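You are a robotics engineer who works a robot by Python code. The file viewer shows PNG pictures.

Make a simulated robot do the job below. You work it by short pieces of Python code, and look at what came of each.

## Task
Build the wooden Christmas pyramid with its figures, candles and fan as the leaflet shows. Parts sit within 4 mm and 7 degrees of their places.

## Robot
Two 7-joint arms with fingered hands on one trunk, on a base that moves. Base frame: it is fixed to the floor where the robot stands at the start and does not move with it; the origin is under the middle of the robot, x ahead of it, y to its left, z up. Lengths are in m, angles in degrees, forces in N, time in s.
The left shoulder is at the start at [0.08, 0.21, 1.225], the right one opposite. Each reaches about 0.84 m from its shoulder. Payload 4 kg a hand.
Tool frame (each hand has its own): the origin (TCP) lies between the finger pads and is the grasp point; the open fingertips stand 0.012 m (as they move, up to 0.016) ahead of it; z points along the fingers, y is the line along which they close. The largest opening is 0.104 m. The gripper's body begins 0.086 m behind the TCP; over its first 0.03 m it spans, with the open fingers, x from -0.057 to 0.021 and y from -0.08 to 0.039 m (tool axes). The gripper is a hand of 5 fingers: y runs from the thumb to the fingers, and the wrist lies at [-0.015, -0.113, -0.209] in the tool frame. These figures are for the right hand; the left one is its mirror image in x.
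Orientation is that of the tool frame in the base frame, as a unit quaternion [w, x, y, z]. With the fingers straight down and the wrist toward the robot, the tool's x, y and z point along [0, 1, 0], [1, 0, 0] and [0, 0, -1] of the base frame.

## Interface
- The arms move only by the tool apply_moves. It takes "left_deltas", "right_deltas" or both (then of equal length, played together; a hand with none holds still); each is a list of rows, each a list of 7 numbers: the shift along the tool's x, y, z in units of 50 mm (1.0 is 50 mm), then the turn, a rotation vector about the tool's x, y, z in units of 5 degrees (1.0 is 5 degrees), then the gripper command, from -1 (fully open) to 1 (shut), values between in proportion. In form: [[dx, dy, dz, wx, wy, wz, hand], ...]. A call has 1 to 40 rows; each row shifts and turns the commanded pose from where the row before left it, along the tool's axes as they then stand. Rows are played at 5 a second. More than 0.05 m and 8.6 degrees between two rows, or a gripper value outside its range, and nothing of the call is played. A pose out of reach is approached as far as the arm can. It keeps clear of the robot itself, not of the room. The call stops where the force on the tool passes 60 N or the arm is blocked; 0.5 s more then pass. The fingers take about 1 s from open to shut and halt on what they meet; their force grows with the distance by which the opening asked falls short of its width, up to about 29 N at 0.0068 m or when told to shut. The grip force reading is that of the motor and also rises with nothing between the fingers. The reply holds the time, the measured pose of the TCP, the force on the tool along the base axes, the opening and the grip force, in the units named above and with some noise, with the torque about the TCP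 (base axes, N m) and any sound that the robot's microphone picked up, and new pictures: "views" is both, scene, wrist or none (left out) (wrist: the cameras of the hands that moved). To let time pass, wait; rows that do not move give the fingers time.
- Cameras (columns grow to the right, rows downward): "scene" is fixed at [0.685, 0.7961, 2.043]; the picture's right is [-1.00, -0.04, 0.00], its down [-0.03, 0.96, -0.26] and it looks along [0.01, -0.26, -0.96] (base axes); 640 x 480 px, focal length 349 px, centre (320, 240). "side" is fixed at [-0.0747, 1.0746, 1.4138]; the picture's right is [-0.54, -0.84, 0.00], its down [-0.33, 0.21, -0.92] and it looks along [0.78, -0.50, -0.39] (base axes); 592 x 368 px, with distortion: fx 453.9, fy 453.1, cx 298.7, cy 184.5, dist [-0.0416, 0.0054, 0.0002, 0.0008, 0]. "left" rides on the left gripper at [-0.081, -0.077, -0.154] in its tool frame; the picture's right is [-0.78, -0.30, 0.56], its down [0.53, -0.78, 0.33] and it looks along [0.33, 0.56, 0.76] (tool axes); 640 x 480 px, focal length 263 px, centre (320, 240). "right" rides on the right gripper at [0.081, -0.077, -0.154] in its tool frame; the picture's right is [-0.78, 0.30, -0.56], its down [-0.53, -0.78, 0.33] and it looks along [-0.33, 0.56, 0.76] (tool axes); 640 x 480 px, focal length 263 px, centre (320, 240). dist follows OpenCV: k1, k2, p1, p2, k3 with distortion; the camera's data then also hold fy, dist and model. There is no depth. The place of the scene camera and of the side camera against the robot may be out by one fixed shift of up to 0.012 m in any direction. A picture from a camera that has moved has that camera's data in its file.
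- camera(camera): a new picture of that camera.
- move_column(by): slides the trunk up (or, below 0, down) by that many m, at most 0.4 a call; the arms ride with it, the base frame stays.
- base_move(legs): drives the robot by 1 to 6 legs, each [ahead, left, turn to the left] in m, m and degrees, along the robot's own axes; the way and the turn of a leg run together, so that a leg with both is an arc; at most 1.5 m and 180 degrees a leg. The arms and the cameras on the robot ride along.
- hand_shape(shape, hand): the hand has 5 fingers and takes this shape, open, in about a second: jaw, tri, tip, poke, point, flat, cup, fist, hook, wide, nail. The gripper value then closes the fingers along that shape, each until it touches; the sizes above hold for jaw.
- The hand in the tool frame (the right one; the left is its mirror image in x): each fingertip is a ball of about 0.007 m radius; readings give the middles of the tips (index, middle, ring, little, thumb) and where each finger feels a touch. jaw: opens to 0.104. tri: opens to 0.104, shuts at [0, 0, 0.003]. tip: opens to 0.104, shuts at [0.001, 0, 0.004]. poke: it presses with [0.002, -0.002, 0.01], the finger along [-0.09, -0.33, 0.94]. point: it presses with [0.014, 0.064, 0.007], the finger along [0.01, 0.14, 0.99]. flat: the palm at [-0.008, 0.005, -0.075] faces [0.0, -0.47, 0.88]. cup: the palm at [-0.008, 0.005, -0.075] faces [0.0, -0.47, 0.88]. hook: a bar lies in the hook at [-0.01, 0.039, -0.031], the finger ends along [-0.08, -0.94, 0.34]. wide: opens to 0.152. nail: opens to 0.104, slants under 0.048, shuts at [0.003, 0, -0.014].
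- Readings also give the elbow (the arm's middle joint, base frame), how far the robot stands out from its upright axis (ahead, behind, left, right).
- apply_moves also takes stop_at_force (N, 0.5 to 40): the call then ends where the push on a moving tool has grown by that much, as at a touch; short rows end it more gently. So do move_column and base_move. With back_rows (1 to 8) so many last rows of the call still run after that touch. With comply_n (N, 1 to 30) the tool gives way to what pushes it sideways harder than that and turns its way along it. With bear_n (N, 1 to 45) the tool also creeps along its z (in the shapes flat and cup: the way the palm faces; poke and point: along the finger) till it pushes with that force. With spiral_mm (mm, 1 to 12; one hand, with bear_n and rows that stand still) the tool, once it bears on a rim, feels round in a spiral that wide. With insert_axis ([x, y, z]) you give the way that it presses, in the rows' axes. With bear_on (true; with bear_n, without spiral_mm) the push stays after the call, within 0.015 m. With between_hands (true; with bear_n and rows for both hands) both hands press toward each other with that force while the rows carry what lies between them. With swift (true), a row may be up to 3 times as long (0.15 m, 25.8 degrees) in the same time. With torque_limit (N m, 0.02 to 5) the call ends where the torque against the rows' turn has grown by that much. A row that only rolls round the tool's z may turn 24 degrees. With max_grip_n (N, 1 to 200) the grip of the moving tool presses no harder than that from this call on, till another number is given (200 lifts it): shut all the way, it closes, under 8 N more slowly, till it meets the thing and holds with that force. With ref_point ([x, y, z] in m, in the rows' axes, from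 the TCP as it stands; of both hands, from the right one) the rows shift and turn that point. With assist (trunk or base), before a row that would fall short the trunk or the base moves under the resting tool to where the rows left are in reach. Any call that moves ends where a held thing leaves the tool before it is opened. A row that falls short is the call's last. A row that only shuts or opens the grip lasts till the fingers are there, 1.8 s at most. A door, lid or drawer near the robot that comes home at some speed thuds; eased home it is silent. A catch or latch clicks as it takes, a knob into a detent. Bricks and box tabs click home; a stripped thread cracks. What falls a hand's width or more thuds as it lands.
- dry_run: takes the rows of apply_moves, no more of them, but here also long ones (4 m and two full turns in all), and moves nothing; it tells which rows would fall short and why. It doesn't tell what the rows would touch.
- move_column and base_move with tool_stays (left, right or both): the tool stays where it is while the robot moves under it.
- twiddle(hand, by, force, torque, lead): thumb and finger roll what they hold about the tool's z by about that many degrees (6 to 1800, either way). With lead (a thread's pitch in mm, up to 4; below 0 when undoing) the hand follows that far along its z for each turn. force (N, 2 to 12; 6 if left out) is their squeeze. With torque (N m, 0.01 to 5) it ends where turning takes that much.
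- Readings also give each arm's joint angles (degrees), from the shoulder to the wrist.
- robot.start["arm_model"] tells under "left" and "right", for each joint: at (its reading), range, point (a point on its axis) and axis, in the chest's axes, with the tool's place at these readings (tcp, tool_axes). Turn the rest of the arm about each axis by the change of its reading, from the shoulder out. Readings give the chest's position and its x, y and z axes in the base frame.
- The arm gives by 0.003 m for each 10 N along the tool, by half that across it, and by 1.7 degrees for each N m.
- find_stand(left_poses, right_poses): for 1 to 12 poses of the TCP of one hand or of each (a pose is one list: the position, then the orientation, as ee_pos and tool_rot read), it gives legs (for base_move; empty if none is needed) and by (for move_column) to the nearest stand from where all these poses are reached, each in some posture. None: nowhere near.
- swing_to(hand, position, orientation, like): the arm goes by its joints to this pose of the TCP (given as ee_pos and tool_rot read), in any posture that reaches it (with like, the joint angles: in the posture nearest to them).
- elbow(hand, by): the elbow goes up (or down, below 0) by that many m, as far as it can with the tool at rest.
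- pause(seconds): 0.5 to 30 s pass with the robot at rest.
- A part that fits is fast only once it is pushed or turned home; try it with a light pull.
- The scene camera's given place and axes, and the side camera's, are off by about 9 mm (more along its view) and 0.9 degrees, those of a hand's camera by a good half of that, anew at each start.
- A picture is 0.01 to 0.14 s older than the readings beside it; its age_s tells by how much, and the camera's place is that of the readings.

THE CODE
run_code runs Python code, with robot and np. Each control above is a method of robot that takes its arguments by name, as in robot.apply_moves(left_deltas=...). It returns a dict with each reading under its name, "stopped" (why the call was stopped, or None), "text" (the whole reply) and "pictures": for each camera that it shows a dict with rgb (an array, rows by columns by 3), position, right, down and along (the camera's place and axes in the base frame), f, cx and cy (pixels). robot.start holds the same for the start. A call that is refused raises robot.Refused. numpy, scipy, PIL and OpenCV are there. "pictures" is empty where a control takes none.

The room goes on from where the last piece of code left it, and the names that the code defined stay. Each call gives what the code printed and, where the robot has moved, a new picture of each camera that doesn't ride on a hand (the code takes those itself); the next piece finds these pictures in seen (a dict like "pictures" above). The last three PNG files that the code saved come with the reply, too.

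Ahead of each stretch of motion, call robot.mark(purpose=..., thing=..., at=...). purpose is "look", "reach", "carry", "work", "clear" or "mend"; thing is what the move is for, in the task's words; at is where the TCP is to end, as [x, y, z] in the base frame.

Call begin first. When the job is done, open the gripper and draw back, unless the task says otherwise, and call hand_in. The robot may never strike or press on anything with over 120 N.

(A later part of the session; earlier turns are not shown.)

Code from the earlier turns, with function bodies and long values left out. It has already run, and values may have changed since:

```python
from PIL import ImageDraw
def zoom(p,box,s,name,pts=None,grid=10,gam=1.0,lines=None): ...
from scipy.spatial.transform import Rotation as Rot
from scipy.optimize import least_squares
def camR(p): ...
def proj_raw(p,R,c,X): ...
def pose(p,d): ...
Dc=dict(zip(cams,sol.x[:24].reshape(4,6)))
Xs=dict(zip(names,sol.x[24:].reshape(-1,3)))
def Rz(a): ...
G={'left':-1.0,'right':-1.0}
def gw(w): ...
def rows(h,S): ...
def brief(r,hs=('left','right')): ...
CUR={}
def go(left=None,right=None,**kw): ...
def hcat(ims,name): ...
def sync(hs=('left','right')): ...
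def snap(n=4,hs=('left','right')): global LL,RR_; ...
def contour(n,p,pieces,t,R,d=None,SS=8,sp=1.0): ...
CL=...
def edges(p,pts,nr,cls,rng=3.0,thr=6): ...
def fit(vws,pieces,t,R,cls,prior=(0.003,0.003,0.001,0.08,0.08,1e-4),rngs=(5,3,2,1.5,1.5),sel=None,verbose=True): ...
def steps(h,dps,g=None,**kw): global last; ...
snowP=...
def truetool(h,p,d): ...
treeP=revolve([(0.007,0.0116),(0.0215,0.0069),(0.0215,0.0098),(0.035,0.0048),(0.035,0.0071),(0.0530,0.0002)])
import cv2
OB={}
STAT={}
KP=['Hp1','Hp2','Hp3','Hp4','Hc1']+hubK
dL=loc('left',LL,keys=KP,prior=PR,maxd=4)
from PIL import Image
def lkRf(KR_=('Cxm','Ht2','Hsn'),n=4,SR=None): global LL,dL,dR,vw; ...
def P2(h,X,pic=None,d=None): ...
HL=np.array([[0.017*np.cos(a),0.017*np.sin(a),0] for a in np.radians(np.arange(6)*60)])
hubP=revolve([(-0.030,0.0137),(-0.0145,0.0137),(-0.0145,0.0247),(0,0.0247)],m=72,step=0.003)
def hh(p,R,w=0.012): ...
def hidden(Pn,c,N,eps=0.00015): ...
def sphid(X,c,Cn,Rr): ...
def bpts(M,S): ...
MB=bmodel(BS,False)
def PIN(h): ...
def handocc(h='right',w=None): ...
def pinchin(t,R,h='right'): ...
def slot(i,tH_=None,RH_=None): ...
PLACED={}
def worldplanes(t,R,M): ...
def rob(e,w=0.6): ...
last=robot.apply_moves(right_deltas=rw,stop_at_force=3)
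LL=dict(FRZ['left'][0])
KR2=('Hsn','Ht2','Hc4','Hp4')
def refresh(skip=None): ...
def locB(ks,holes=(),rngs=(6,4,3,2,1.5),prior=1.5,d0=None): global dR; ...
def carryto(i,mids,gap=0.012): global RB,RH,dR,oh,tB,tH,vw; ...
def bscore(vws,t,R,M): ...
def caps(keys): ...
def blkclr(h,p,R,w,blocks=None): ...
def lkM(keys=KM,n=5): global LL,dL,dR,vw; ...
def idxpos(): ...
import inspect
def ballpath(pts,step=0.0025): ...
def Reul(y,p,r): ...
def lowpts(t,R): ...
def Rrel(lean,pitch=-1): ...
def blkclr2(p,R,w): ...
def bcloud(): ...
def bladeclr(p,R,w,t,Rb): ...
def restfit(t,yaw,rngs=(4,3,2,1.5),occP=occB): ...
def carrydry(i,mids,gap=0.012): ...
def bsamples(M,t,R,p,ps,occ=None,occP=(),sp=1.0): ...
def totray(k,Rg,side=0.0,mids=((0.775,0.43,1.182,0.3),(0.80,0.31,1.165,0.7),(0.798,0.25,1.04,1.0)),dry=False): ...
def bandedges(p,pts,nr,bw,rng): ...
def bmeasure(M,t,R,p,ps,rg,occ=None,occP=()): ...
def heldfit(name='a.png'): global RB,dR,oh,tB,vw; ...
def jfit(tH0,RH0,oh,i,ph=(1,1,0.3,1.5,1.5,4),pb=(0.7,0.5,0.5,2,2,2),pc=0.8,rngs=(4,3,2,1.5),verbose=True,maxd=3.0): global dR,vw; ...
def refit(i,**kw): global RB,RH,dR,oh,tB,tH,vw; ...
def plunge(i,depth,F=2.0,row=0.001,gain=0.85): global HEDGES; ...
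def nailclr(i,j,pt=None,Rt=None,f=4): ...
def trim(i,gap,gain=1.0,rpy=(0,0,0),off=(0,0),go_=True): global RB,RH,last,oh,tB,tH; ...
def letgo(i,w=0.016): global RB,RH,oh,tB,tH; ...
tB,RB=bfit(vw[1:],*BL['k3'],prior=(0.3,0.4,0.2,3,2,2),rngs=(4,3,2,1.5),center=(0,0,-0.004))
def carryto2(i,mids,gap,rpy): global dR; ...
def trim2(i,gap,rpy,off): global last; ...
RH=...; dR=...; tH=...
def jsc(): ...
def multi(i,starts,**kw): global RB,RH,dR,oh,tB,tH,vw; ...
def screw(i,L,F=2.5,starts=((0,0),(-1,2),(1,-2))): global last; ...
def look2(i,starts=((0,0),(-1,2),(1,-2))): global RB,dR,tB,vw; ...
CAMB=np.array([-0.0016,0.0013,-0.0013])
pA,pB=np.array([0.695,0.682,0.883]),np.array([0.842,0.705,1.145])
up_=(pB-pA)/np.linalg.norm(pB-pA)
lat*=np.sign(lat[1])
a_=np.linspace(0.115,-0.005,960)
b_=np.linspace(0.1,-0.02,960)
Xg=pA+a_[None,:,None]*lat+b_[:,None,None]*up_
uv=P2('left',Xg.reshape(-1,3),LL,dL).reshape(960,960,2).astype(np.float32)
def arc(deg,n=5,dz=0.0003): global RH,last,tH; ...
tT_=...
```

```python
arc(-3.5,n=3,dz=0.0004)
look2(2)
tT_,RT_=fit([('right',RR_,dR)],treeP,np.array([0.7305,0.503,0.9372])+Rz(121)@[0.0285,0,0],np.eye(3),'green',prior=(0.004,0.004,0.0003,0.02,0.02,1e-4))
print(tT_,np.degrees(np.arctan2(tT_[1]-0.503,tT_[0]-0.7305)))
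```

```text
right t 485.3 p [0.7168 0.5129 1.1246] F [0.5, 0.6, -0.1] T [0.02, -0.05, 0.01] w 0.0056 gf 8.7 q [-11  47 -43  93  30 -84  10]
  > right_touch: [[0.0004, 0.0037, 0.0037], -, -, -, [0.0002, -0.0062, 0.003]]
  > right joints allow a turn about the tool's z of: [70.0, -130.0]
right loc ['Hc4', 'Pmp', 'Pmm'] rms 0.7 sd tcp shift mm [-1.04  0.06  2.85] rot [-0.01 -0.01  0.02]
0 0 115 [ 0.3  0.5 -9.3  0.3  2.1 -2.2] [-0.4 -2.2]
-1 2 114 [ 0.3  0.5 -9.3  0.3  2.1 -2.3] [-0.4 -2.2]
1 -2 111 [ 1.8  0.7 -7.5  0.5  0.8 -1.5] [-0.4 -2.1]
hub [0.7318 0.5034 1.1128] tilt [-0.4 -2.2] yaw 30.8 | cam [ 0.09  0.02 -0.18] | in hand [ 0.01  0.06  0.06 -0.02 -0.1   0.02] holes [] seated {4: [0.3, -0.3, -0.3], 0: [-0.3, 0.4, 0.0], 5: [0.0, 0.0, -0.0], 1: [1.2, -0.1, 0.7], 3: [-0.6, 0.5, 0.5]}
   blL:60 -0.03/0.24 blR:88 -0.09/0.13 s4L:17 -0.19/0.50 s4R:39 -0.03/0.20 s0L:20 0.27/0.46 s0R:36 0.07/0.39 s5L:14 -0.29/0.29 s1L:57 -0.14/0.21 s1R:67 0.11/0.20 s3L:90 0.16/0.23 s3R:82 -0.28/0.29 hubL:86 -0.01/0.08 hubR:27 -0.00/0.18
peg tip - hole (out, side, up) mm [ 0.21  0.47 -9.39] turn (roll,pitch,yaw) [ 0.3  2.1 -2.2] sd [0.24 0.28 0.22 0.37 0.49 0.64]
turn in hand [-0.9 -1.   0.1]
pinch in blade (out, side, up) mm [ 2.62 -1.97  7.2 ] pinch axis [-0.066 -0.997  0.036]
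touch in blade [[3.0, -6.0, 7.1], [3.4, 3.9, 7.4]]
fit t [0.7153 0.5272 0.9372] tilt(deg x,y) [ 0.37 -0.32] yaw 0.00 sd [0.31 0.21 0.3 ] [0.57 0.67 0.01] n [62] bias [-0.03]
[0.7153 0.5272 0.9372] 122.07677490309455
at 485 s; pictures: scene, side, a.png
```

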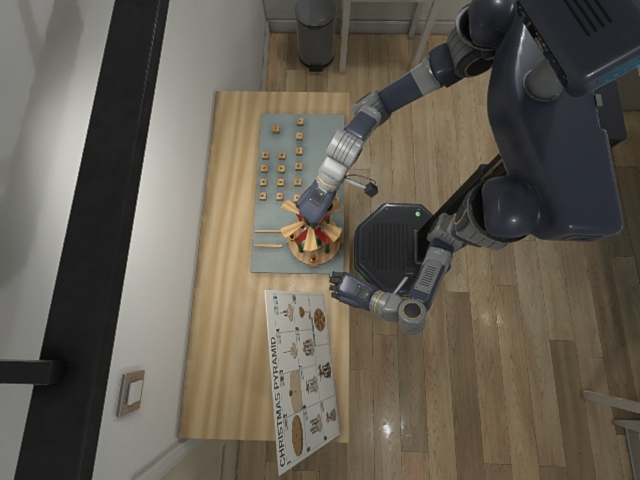

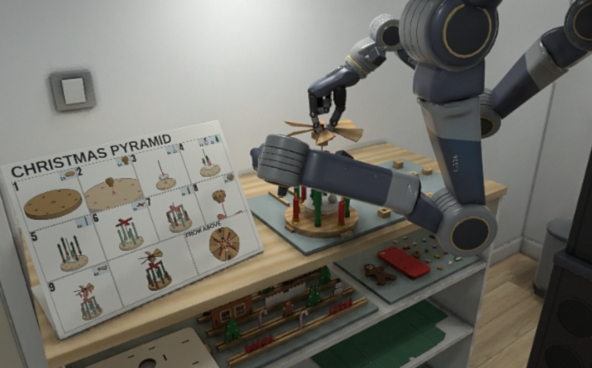

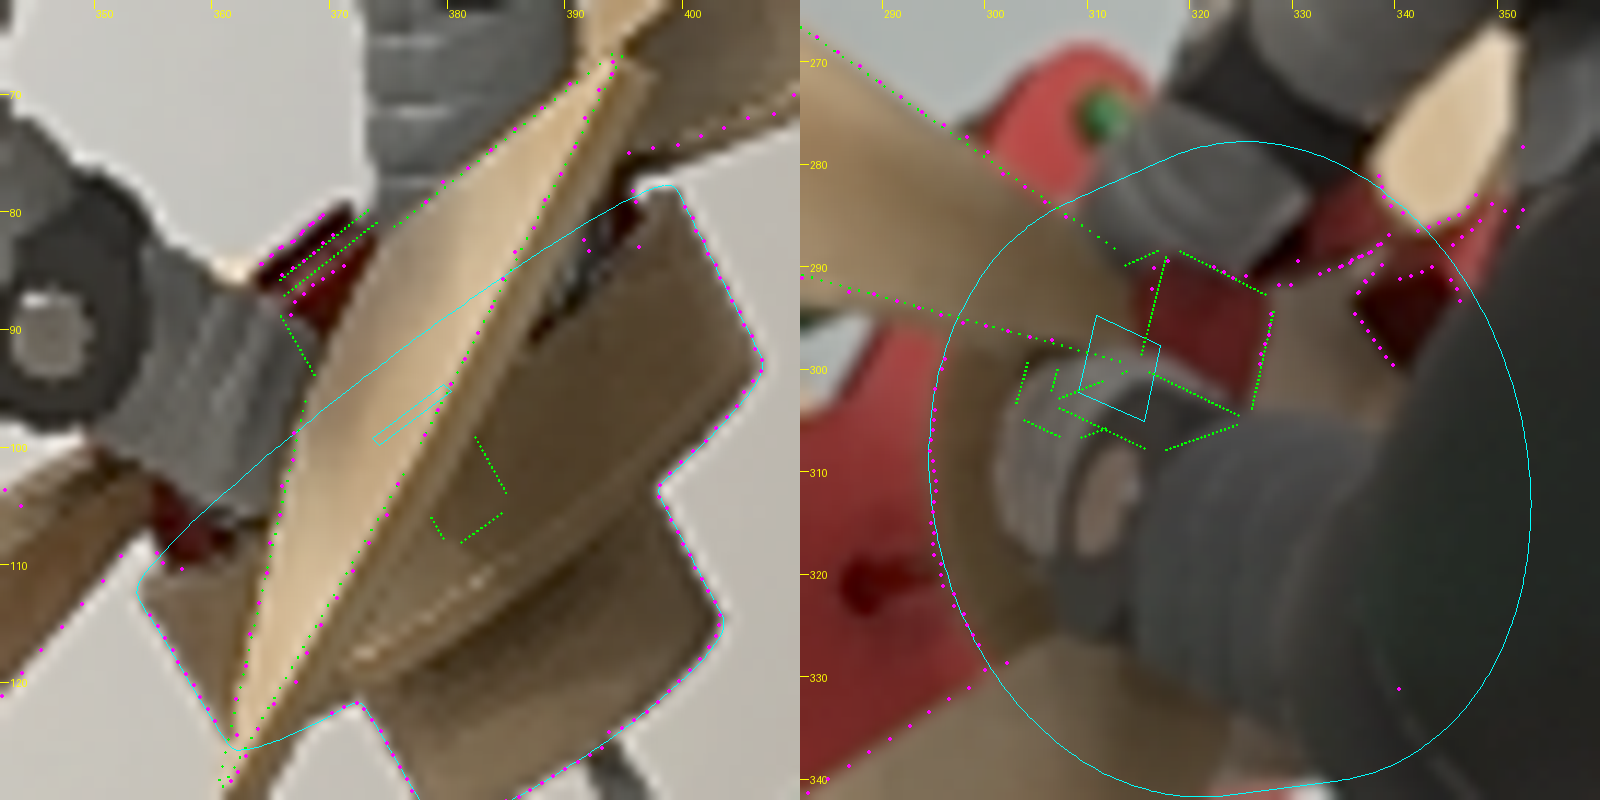

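```python
out=RB[:,0].copy(); up=RH[:,2].copy(); sd=RB[:,1].copy(); sync()
robot.mark(purpose='clear',thing='blade',at=(CUR['right'][0]+out*0.006+[0,0,0.045]).round(4).tolist())
steps('right',[out*0.0006+up*0.0003,out*0.0012+up*0.0004],g=gw(0.0115))
steps('right',[out*0.0015+up*0.0008+sd*0.0004]*2,g=gw(0.016))
tB0_,RB0_=tB.copy(),RB.copy(); lkRf(KR2,6); dR=dR+np.r_[camR(RR_).T@CAMB,0,0,0]; vw=[('left',LL,dL),('right',RR_,dR)]
multi(2,((0,0),(0,1.5),(0,-1.5)),ph=(1.5,1.5,0.3,3,3,3),pb=(2,2,1,3,3,4),pc=1.5,rngs=(5,4,3,2,1.5)); refit(2,pb=(1,1,1,1,1,1),rngs=(2,1.5)); pinchin(tB,RB)
```

```text
right t 486.7 p [0.7147 0.5146 1.1255] F [0.2, 0.5, 0.1] T [-0.01, 0.01, -0.02] w 0.0121 gf 0.0 q [-12  47 -43  93  30 -84  11]
  > right joints allow a turn about the tool's z of: [70.0, -130.0]
right t 487.6 p [0.7136 0.5152 1.1265] F [-0.4, -0.1, 0.3] T [-0.01, -0.02, -0.01] w 0.0175 gf 0.0 q [-12  47 -43  93  29 -84  11]
  > right joints allow a turn about the tool's z of: [70.0, -130.0]
right loc ['Pmp', 'Pmm'] rms 0.6 sd tcp shift mm [-1.5  -0.59  1.7 ] rot [-0.  0. -0.]
0 0 124 [ 0.2  0.4 -8.9  2.2  3.7  0.1] [ 1.6 -2.6]
0 1.5 125 [ 0.3  0.4 -8.9  2.2  3.7  0.1] [ 1.7 -2.6]
0 -1.5 124 [ 0.3  0.3 -8.9  2.2  3.7 -0. ] [ 1.7 -2.6]
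hub [0.7312 0.5032 1.1128] tilt [ 1.8 -2.7] yaw 29.0 | cam [ 0.05 -0.01 -0.11] | in hand [ 0.04  0.03  0.11  0.07 -0.    0.04] holes [] seated {4: [0.2, -0.5, -0.1], 0: [0.0, 0.2, 0.0], 5: [0.0, -0.0, -0.0], 1: [1.1, 0.1, 0.3], 3: [-0.4, 0.5, 0.5]}
   blL:71 -0.05/0.28 blR:110 -0.02/0.23 s4L:13 -0.16/0.51 s4R:40 -0.19/0.21 s0L:18 0.06/0.35 s0R:23 0.17/0.24 s5L:2 0.72/0.72 s1L:50 -0.05/0.17 s1R:68 0.07/0.22 s3L:73 0.09/0.16 s3R:81 -0.34/0.34 hubL:85 -0.03/0.09 hubR:12 0.01/0.08 rim:2 -0.16/0.19
peg tip - hole (out, side, up) mm [ 0.19  0.46 -8.95] turn (roll,pitch,yaw) [2.3 3.9 0.3] sd [0.27 0.27 0.22 0.37 0.51 0.67]
pinch in blade (out, side, up) mm [ 6.24 -0.5   9.07] pinch axis [-0.082 -0.993  0.084]
at 488 s; pictures: scene, side, a.png
```

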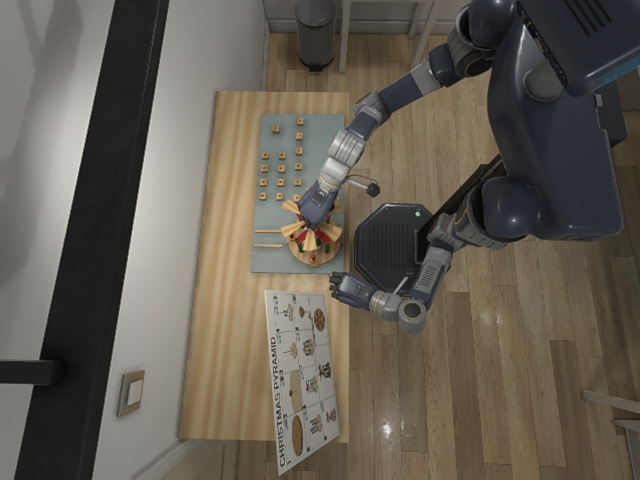

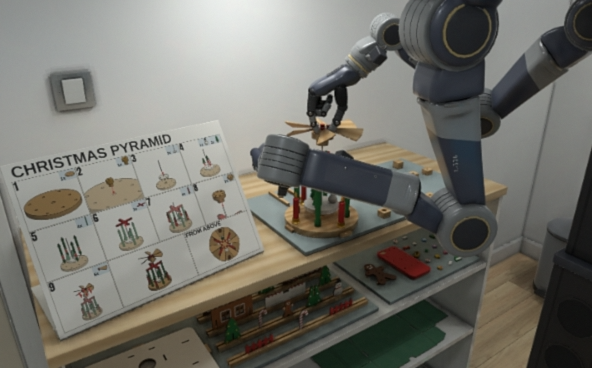

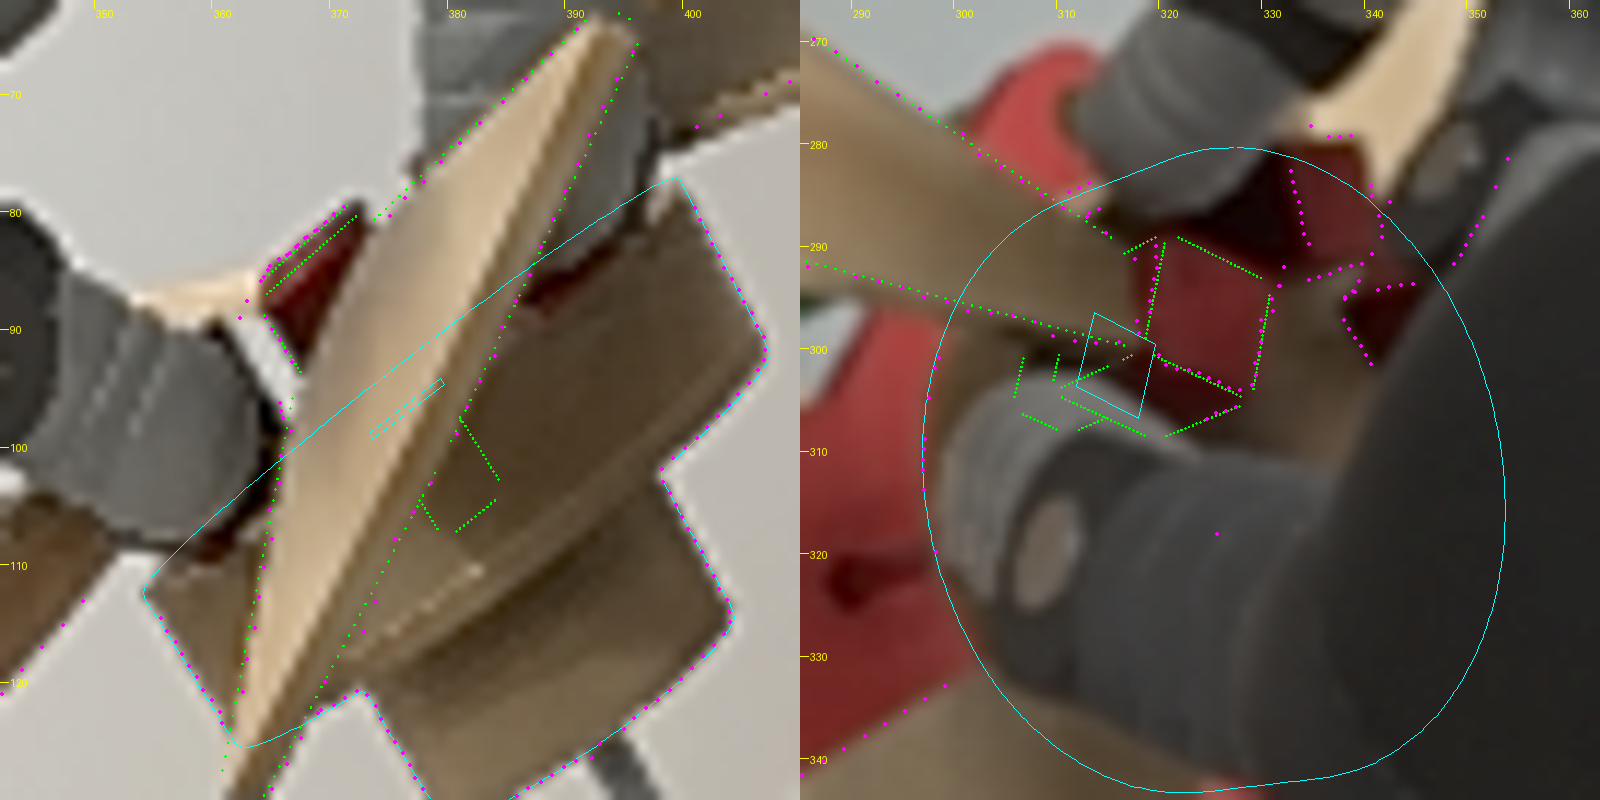

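```python
PLACED[2]=(tB,RB); refresh()
out=RB[:,0].copy(); up=RH[:,2].copy(); sync(); p0,R0=CUR['right']; g0=G['right']
w1=[(p0+out*0.0015+up*0.002,R0,g0),(p0+out*0.002+up*0.018,R0,g0),(p0+out*0.002+up*0.05,R0,g0)]
robot.mark(purpose='clear',thing='fan',at=w1[-1][0].round(4).tolist())
go(right=w1,v=0.011,blend=0.002); sync()
lkRf(KR2,8)
Image.fromarray(RR_['rgb']).crop((160,180,480,480)).resize((1280,1200),Image.BICUBIC).save('a.png')
zoom(LL,(280,0,500,170),7,'b.png',gam=0.8)
```

```text
right t 489.1 p [0.7126 0.5132 1.1778] F [-0.2, 0.1, -0.2] T [-0.01, 0.0, -0.01] w 0.0175 gf 0.1 q [-14  54 -40  94  33 -91  13]
  > right joints allow a turn about the tool's z of: [60.0, -120.0]
right loc ['Hp4', 'Pmp', 'Pmm'] rms 0.9 sd tcp shift mm [-1.12  0.34  0.56] rot [0.   0.   0.02]
at 489 s; pictures: scene, side, a.png, b.png
```

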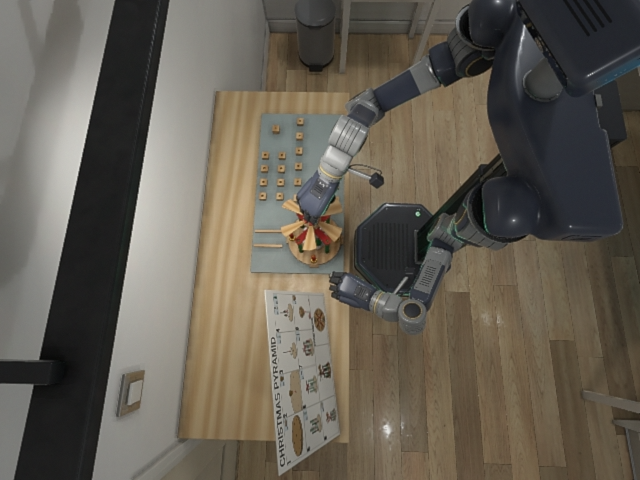

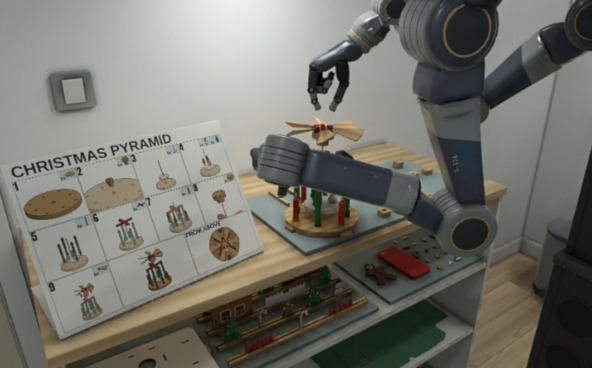

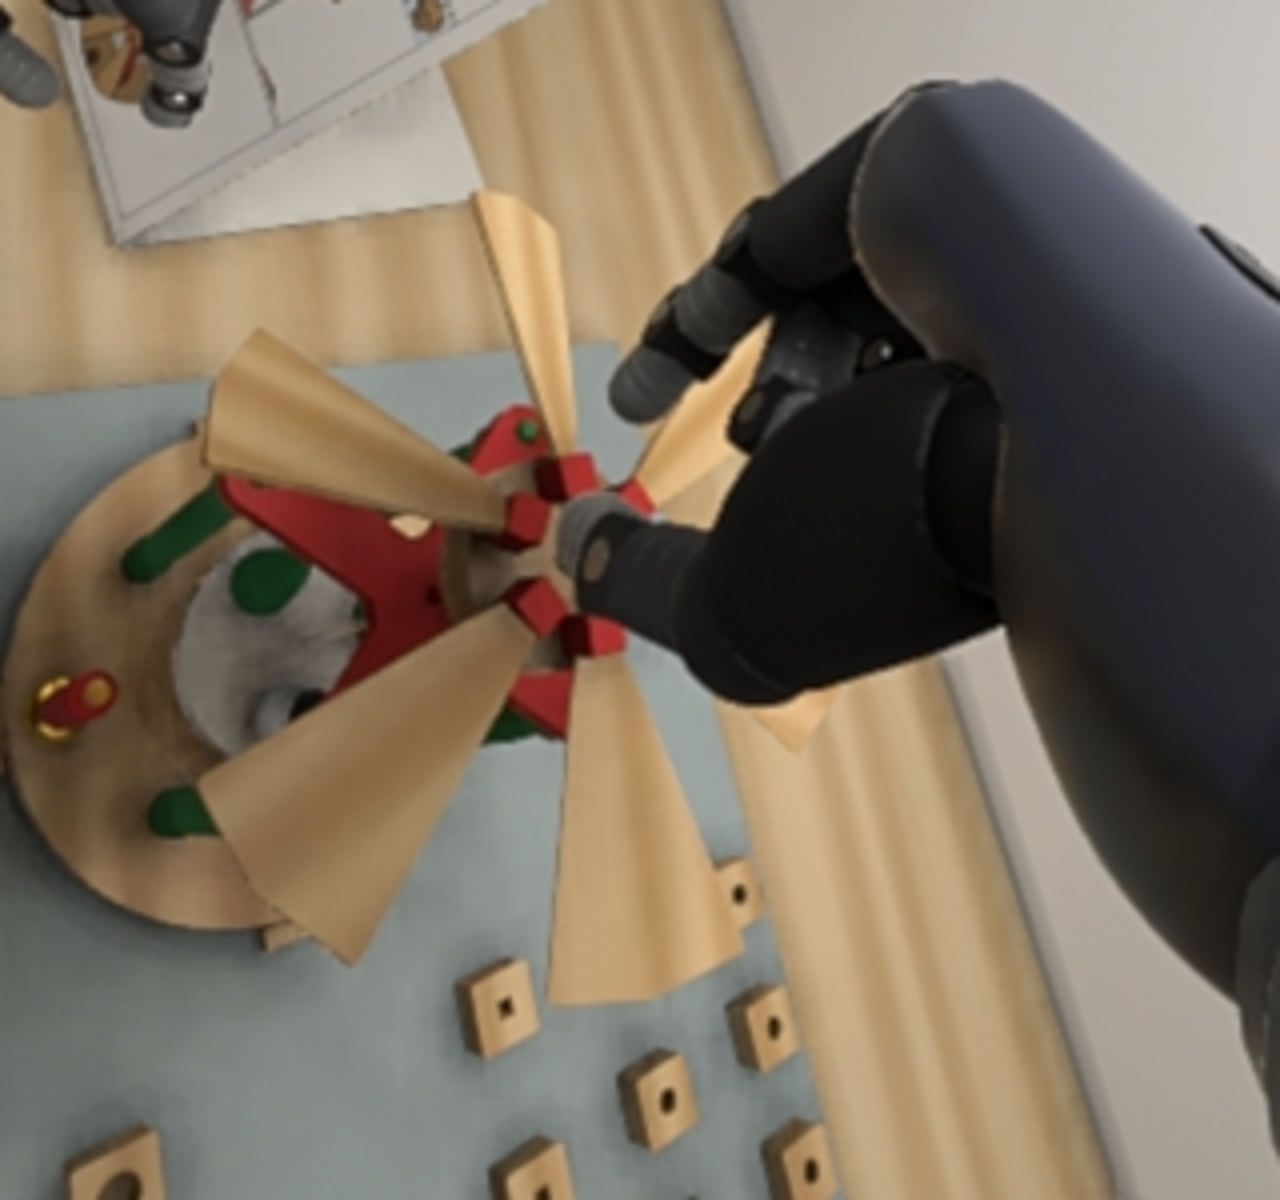

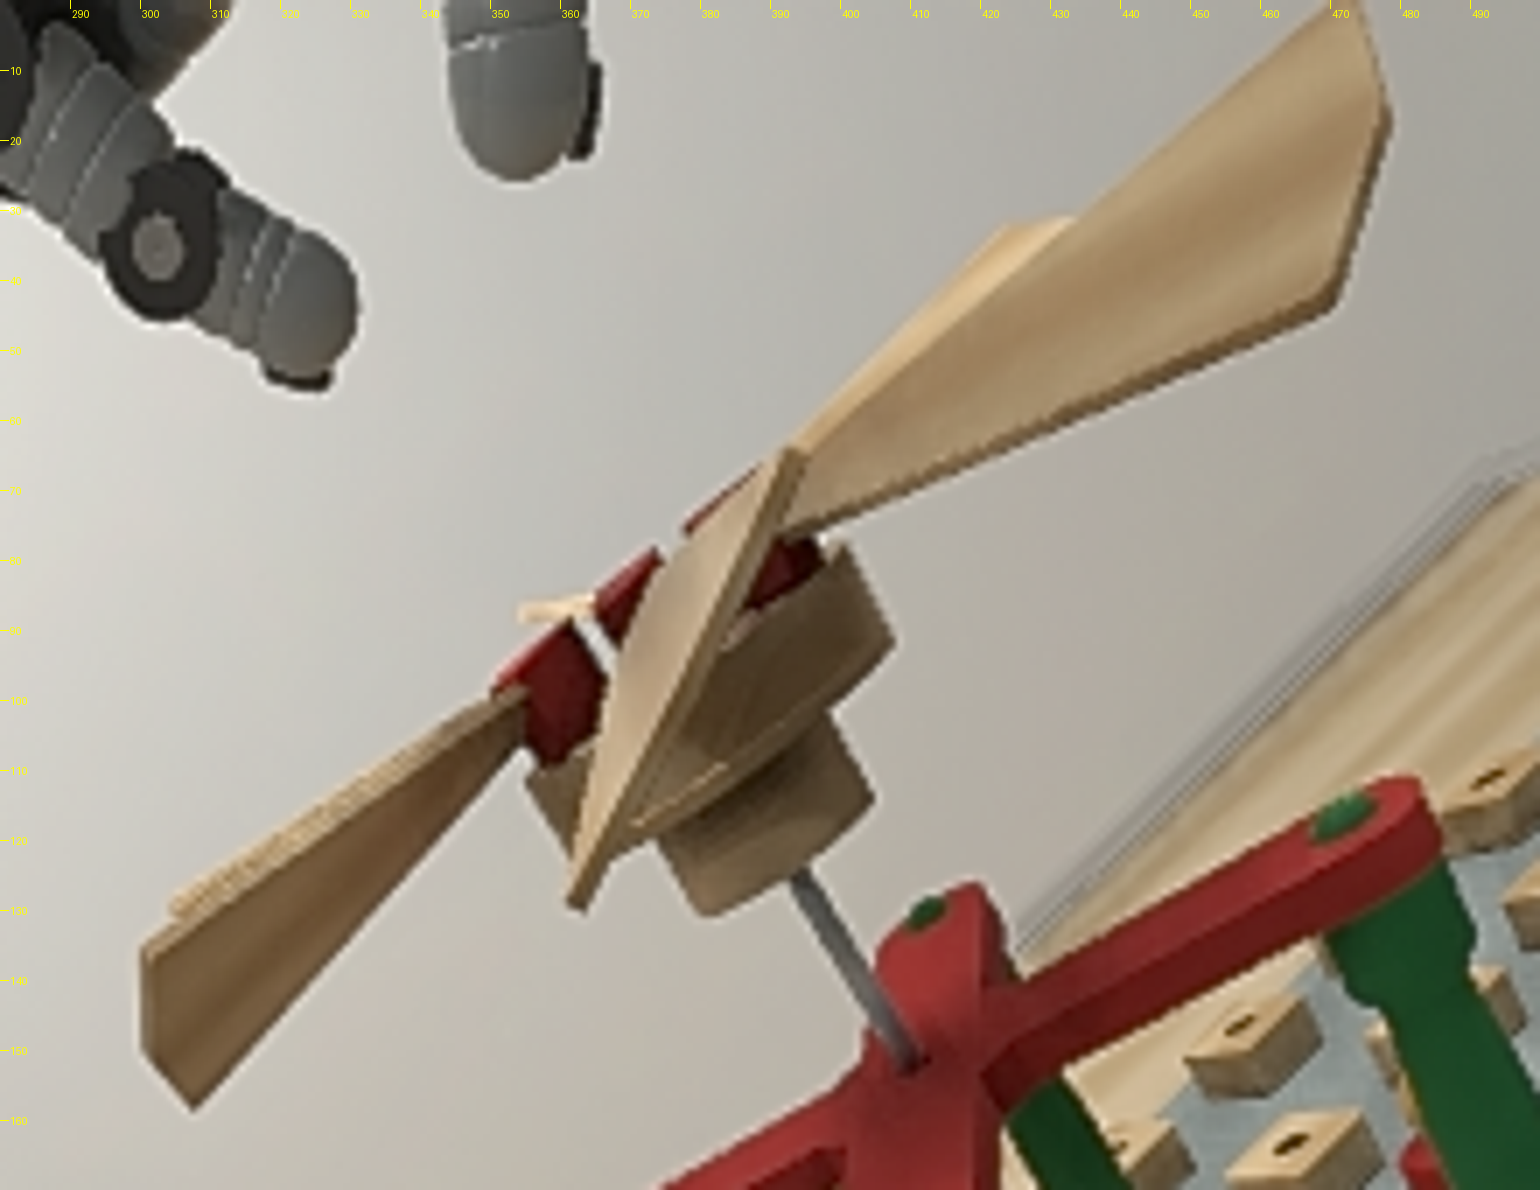

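```python
def fanfit(rngs=(5,4,3,2,1.5,1.5),pc=1.5):
    global dR,vw,tH,RH
    psL=pose(LL,Dc['left']+dL); Rr,cr=pose(RR_,Dc['right']+dR); d0=dR.copy(); occ0=handocc(); x=np.zeros(9+6*6); tH0,RH0=tH.copy(),RH.copy()
    U=lambda x:(tH0+x[:3]/1000,Rot.from_rotvec(np.radians(x[3:6])).as_matrix()@RH0,(Rr,cr+x[6:9]/1000))
    def SB(x,j,tH,RH):
        ts,Rs=slot(j,tH,RH); y=x[9+6*j:15+6*j]; R=Rs@Rot.from_rotvec(np.radians(y[3:]+[0,3,0])).as_matrix(); return ts+Rs@(y[:3]/1000+[0,0,-0.005])+R@[0,0,0.0053],R
    for rg in rngs:
        tH,RH,psR=U(x); occ=(occ0[0]+x[6:9]/1000,occ0[1]+0.001); dcur=d0+np.r_[Rr.T@x[6:9]/1000,0,0,0]
        PLs=[worldplanes(*SB(x,j,tH,RH),MB) for j in range(6)]
        th=np.arange(24)*np.pi/12; disc=np.vstack([np.c_[np.cos(th),np.sin(th),0*th,0*th+0.0245],[0,0,1,-0.0003],[0,0,-1,0.0145]]); n=disc[:,:3]@RH.T; disc=np.c_[n,disc[:,3]+n@tH]
        DS=[(j,k,*bmeasure(MB,*SB(x,j,tH,RH),p,ps,rg,occ,sum(PLs[:j]+PLs[j+1:],[])+[disc])) for j in range(6) for k,(p,ps) in enumerate(((LL,psL),(RR_,psR)))]
        HS=[]
        for n_,p,d,ps in (('left',LL,dL,psL),('right',RR_,dcur,psR)):
            pts,nr,Q,dl,_=contour(n_,p,hubP,tH,RH,d); off,good=edges(p,pts,nr,'wood' if p is LL else 'hubw',min(rg,3)); X=tH+Q@RH.T; good&=~sphid(X,ps[1],*occ)&(Q[:,2]<-0.001)
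            for N in sum(PLs,[]): good&=~hidden(X,ps[1],N,eps=-0.0007)
            HS.append((p,Q[good],nr[good],(pts+nr*off[:,None]-dl)[good]))
        def f(x):
            tH,RH,psR=U(x); out=[]
            for j,k,S,tg in DS:
                if len(S): t,R=SB(x,j,tH,RH); out.append(rob(((proj_raw((LL,RR_)[k],*(psL,psR)[k],t+bpts(MB,S)@R.T)-tg)*S[:,4:6]).sum(1)/0.4,0.5))
            for (p,Q,nr,tg),ps in zip(HS,(psL,psR)):
                if len(Q): out.append(rob((((proj_raw(p,*ps,tH+Q@RH.T)-tg)*nr).sum(1)-0.1)/0.35,0.6))
            return np.concatenate(out+[x/np.r_[1.5,1.5,0.4,2,2,3,[pc]*3,[0.2,0.2,1.0,2,1.2,2.5]*6]])
        s=least_squares(f,x); x=s.x
    tH,RH,psR=U(x); dR=d0+np.r_[camR(RR_).T@x[6:9]/1000,0,0,0]; vw=[('left',LL,dL),('right',RR_,dR)]; sd=np.sqrt(np.diag(np.linalg.inv(s.jac.T@s.jac)))
    print('hub',tH.round(4),'tilt',np.degrees(RH[:2,2]).round(1),'yaw %.1f'%np.degrees(np.arctan2(RH[1,0],RH[0,0])),'cam',x[6:9].round(1))
    for j in range(6):
        t,R=SB(x,j,tH,RH); PLACED[j]=(t,R); ts,Rs=slot(j); tn,Rn=np.array([0.7305,0.503,tH[2]])+Rz(31)@HL[j],Rz(31+60*j); cg=np.array([0.034,0,0.007])
        print(j,'to hub: cube mm',(Rs.T@(t-ts)*1000).round(1),'turn',np.degrees(Rot.from_matrix(Rs.T@R).as_rotvec()).round(1),'mid',round(np.linalg.norm(t+R@cg-ts-Rs@cg)*1000,1),'| to room: cube',round(np.linalg.norm(t-tn)*1000,1),'mid',round(np.linalg.norm(t+R@cg-tn-Rn@cg)*1000,1),'deg',round(np.degrees(Rot.from_matrix(Rn.T@R).magnitude()),1),'| sd z',sd[11+6*j].round(1),'n',[len(d[2]) for d in DS if d[0]==j])
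    ims=[]
    for k,(p,ps) in enumerate(((LL,psL),(RR_,psR))):
        A=np.vstack([proj_raw(p,*ps,PLACED[j][0]+MB[1][0]@PLACED[j][1].T) for j in range(6)]); lo=np.maximum(A.min(0)-6,0).astype(int); hi=(A.max(0)+6).astype(int); sc=850/max(hi-lo); im=zoom(p,(*lo,*hi),sc,None,gam=0.8); dr=ImageDraw.Draw(im)
        for j,kk,S,tg in DS:
            if kk==k and len(S):
                for q in proj_raw(p,*ps,PLACED[j][0]+bpts(MB,S)@PLACED[j][1].T): X,Y=(q-lo)*sc; dr.ellipse([X-1,Y-1,X+1,Y+1],fill=(0,255,255))
        ims.append(im)
    hcat(ims,'a.png')
fanfit()
```

```text
hub [0.7308 0.5026 1.1128] tilt [ 2.4 -3.5] yaw 29.7 cam [-0.4  1.2 -2.6]
0 to hub: cube mm [ 0.2 -0.   0.4] turn [-0.1  1.8 -1.5] mid 1.2 | to room: cube 1.0 mid 3.3 deg 5.5 | sd z 0.4 n [25, 30]
1 to hub: cube mm [ 0.  -0.1  0.6] turn [ 1.4  3.2 -1. ] mid 1.6 | to room: cube 1.9 mid 3.2 deg 4.5 | sd z 0.2 n [105, 78]
2 to hub: cube mm [ 0.4 -0.3  1.1] turn [ 2.7  2.5 -0.2] mid 1.1 | to room: cube 2.4 mid 3.4 deg 2.2 | sd z 0.2 n [72, 100]
3 to hub: cube mm [0.1 0.1 0.1] turn [-0.2  3.7 -0.8] mid 2.2 | to room: cube 0.3 mid 1.9 deg 6.0 | sd z 0.2 n [101, 117]
4 to hub: cube mm [ 0.3 -0.   0.5] turn [ 0.5  3.  -1.3] mid 1.6 | to room: cube 0.9 mid 4.8 deg 7.3 | sd z 0.4 n [18, 58]
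5 to hub: cube mm [ 0.3  0.1 -0. ] turn [-0.5  3.3  0.7] mid 2.2 | to room: cube 1.5 mid 5.8 deg 7.3 | sd z 0.7 n [5, 0]
at 489 s; pictures: a.png
```

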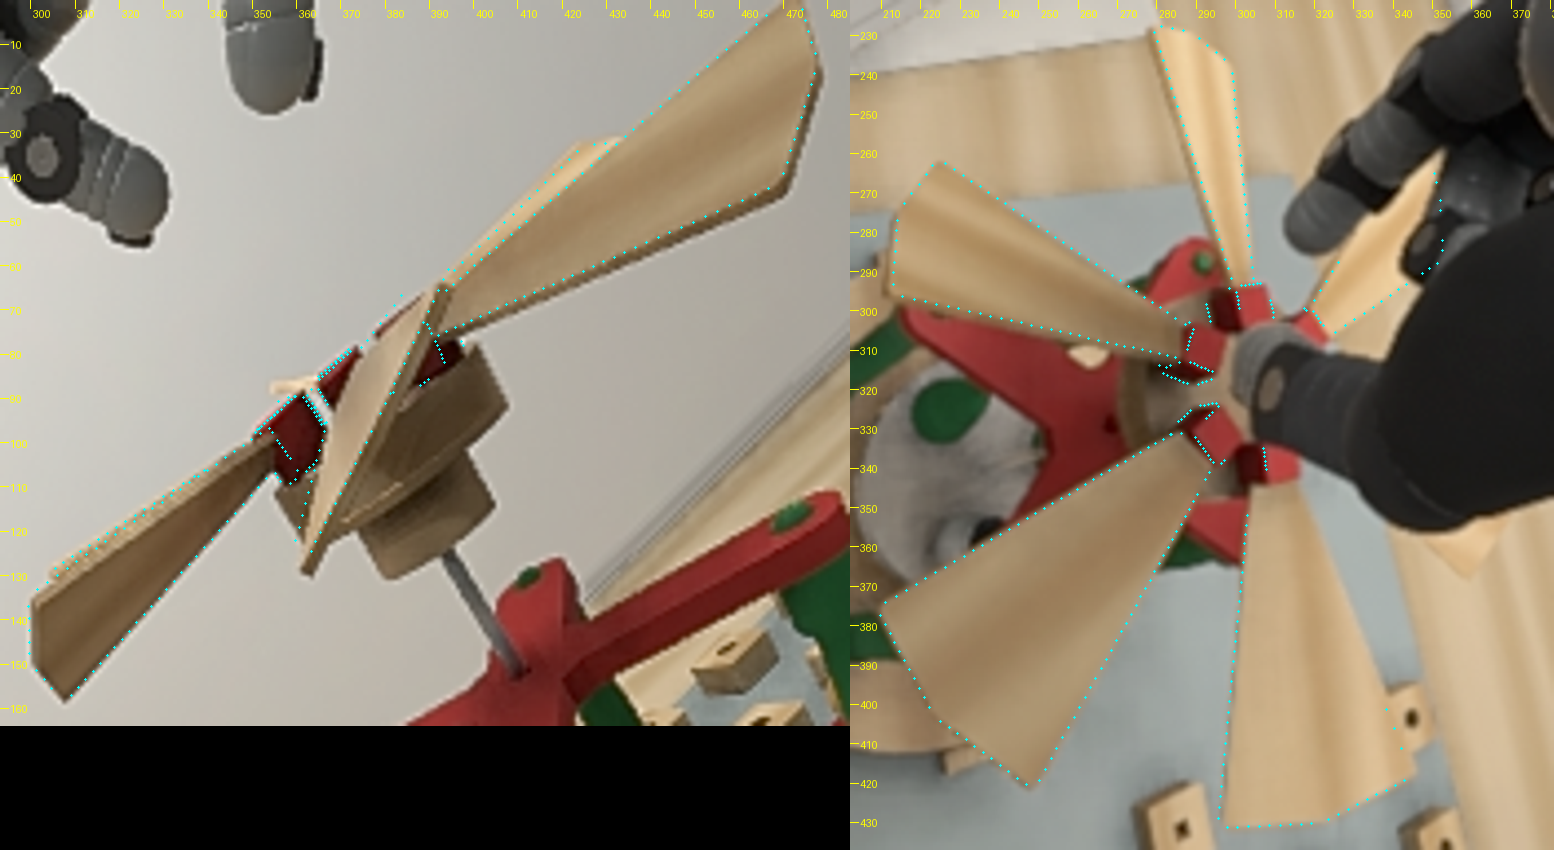

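```python
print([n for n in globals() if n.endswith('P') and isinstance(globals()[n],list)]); print(list(CL))
print({k:(np.round(v[0],4).tolist(),np.round(v[1],4).tolist()) for k,v in OB.items() if k[0] in 'PC'})
print({k:(v[1].round(4).tolist(),v[2],v[3]) for k,v in STAT.items()})
print({k:v.round(4).tolist() for k,v in Xs.items() if k[0] in 'CB'})
zoom(LL,(340,100,580,320),6,'a.png',gam=0.75)
```

```text
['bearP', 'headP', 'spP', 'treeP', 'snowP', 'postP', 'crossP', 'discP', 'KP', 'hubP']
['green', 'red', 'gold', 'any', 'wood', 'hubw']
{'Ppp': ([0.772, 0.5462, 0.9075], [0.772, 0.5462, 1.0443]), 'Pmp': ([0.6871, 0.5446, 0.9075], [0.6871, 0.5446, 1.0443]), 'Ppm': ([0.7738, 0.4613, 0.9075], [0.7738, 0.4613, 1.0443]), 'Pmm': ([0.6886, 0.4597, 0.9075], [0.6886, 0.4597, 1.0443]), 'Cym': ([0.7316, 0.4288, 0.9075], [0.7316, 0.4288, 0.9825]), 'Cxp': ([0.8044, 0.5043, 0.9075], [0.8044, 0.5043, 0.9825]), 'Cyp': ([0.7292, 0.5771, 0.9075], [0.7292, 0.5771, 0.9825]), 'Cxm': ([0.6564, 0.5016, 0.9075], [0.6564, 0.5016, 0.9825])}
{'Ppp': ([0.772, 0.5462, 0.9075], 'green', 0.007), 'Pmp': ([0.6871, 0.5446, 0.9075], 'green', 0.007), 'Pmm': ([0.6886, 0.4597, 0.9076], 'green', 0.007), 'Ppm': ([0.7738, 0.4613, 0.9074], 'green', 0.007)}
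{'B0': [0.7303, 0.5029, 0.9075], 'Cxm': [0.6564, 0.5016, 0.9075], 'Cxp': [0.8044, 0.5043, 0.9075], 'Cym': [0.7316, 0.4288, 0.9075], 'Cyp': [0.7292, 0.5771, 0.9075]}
at 489 s; pictures: a.png
```

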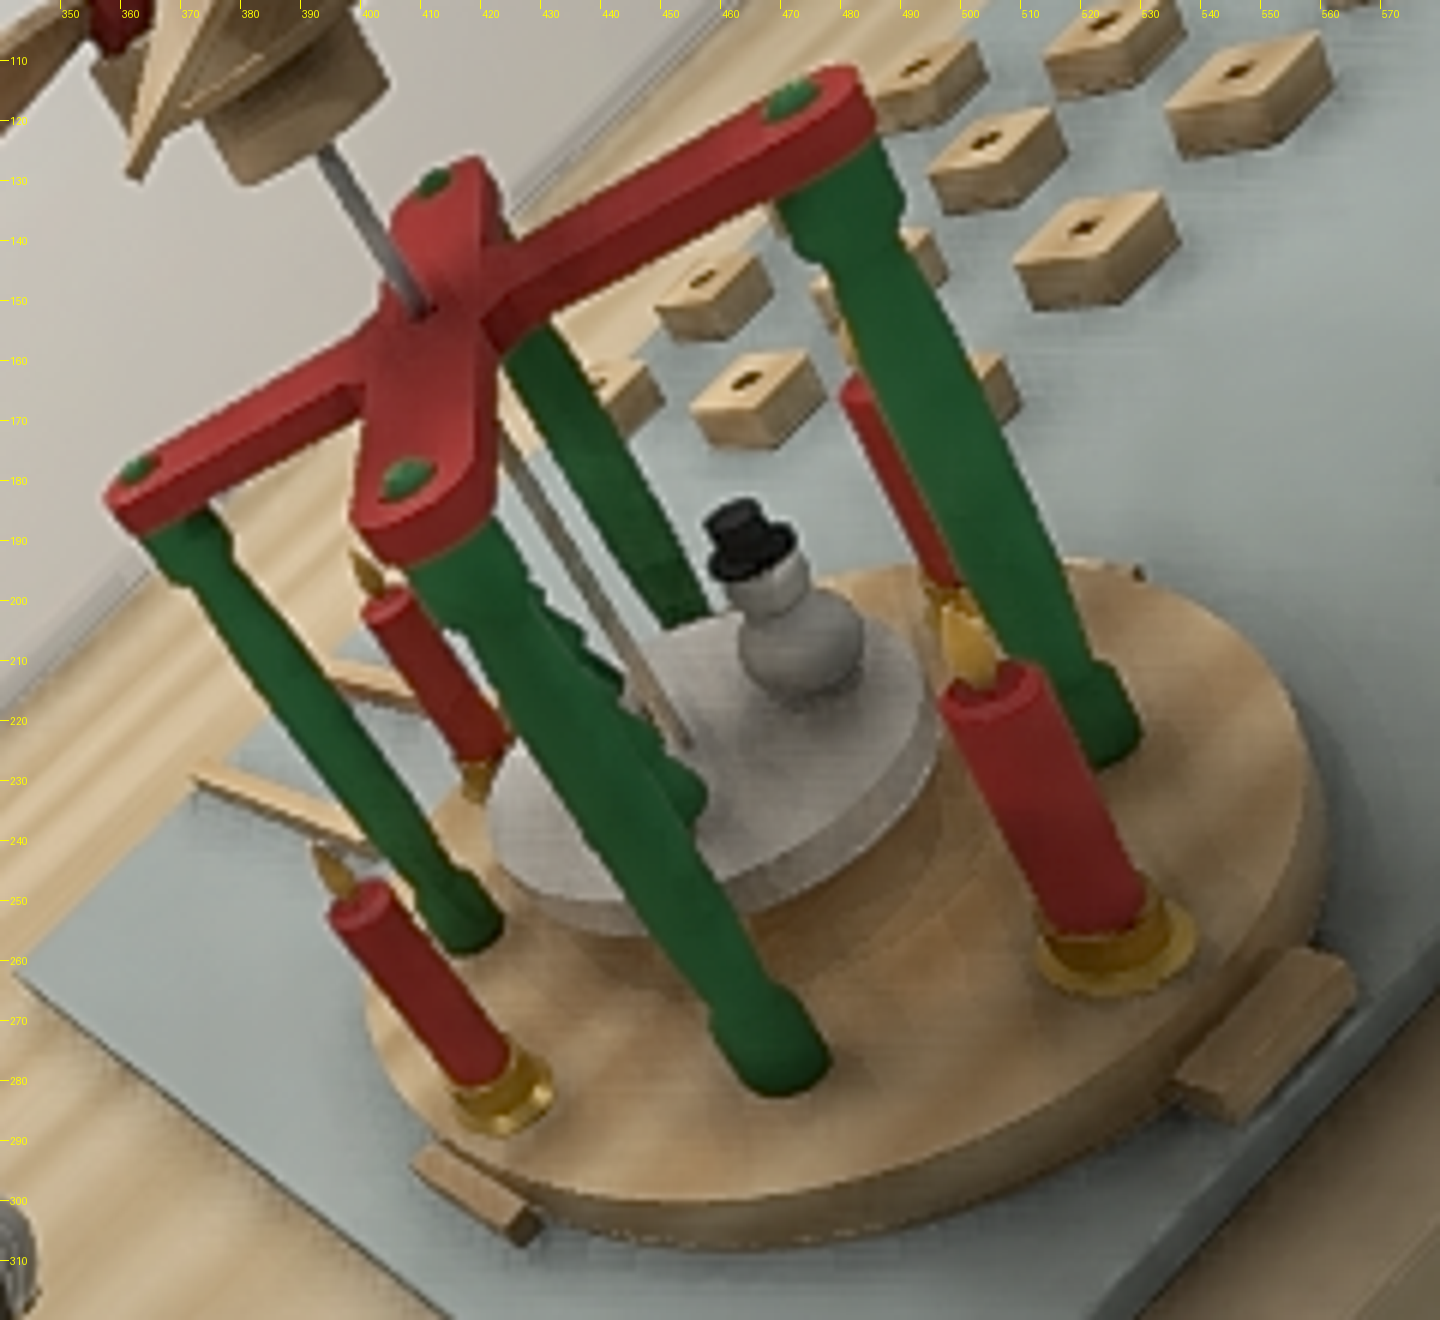

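```python
lkRf(KR2,8)
C0=np.array([0.7303,0.5029])
def rep(nm,t,nom): print('   ',nm,'angle %.1f r %.1f'%(np.degrees(np.arctan2(t[1]-C0[1],t[0]-C0[0]))%360,np.linalg.norm(t[:2]-C0)*1000),'off from leaflet place %.1f mm'%(np.linalg.norm(t[:2]-nom)*1000))
t_,R_=fit([('right',RR_,dR)],treeP,np.array([0.7153,0.5268,0.9372]),np.eye(3),'green',prior=(0.003,0.003,0.0003,0.02,0.02,1e-4)); rep('treeB',t_,C0+(Rz(121)@[0.027,0,0])[:2]); tB_=t_
try:
    t_,R_=fit([('left',LL,dL)],snowP,np.array([0.7205,0.4785,0.9372]),np.eye(3),'any',prior=(0.002,0.002,0.0003,0.02,0.02,1e-4),rngs=(3,2,1.5)); rep('snow',t_,C0+(Rz(241)@[0.027,0,0])[:2]); tS_=t_
except Exception as e: print(e)
print([np.ptp(p,axis=0).round(4) for p in KP][:3],[p[:,2].min().round(4) for p in KP][:3])
for k in ('Cxm','Cyp','Cxp','Cym'):
    print(k); t_,R_=fit([('left',LL,dL)]+([('right',RR_,dR)] if k=='Cxm' else []),KP,Xs[k].copy(),np.eye(3),'red',prior=(0.0005,0.0005,0.002,0.06,0.06,1e-4),rngs=(3,2,1.5))
```

```text
right loc ['Hp4', 'Pmp', 'Pmm'] rms 0.9 sd tcp shift mm [-1.14  0.34  0.58] rot [0.   0.   0.02]
fit t [0.717  0.526  0.9372] tilt(deg x,y) [ 0.2  -0.43] yaw 0.00 sd [0.34 0.24 0.3 ] [0.89 0.91 0.01] n [47] bias [-0.08]
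    treeB angle 119.9 r 26.6 off from leaflet place 0.6 mm
fit t [0.7191 0.4793 0.9372] tilt(deg x,y) [ 0.19 -0.02] yaw 0.00 sd [0.48 0.38 0.29] [0.63 0.76 0.01] n [87] bias [0.04]
    snow angle 244.6 r 26.2 off from leaflet place 1.9 mm
Traceback (most recent call last):
  File "code334", line 8, in <module>
    print([np.ptp(p,axis=0).round(4) for p in KP][:3],[p[:,2].min().round(4) for p in KP][:3])
           ~~~~~~^^^^^^^^^^
numpy._core._exceptions._UFuncNoLoopError: ufunc 'maximum' did not contain a loop with signature matching types (dtype('<U3'), dtype('<U3')) -> None
at 489 s; pictures: none, as the robot has not moved
```

```python
t2,R2=PLACED[2]; nV=np.array([0,-0.458,0.889]); cV=np.array([0.035,-0.0083,0.00498])
def idxball(): pt,Rt=truetool('right',RR_,dR); return pt+Rt@np.array(last['right_fingertips'][0]),pt+Rt@np.array(last['right_fingertips'][4])
dR=dR+np.r_[camR(RR_).T@np.array([-0.0004,0.0012,-0.002]),0,0,0]
b,th_=idxball(); tgt=t2+R2@(cV+0.007*nV)+[0,0,0.003]; d=tgt-b; sync(); p0,R0=CUR['right']; print(d,((th_+d-t2)@R2*1000).round(1))
pt,Rt=truetool('right',RR_,dR)
wp=[(p0+d*[0.85,0.85,0.45],R0,G['right']),(p0+d,R0,G['right'])]
S=go(right=wp,v=0.012,blend=0.01,dry=True)['right']
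print([[bladeclr(s[0]+pt-p0,s[1],0.0175,*PLACED[j]) for j in (1,2,3)] for s in S], hh(*S[-1][:2]), bladeclr(pt+d-[0,0,0.007],Rt,0.0175,*PLACED[3]),bladeclr(pt+d-[0,0,0.007],Rt,0.0175,*PLACED[1]))
```

```text
[-0.0271  0.0113 -0.0434] [36.8 19.2 13.9]
6 rows; every row is in reach
right fingertips at the last pose, as now bent (base frame): [[0.693, 0.538, 1.13], [0.688, 0.514, 1.18], [0.7, 0.502, 1.189], [0.708, 0.494, 1.194], [0.676, 0.512, 1.13]]
[[36.9, 35.3, 37.9], [33.4, 27.8, 35.2], [30.6, 19.5, 34.7], [27.2, 10.1, 31.7], [24.2, 1.6, 25.2], [23.1, 0.4, 23.1]] 0.09102956212362376 19.3 20.8
at 489 s; pictures: scene, side
```

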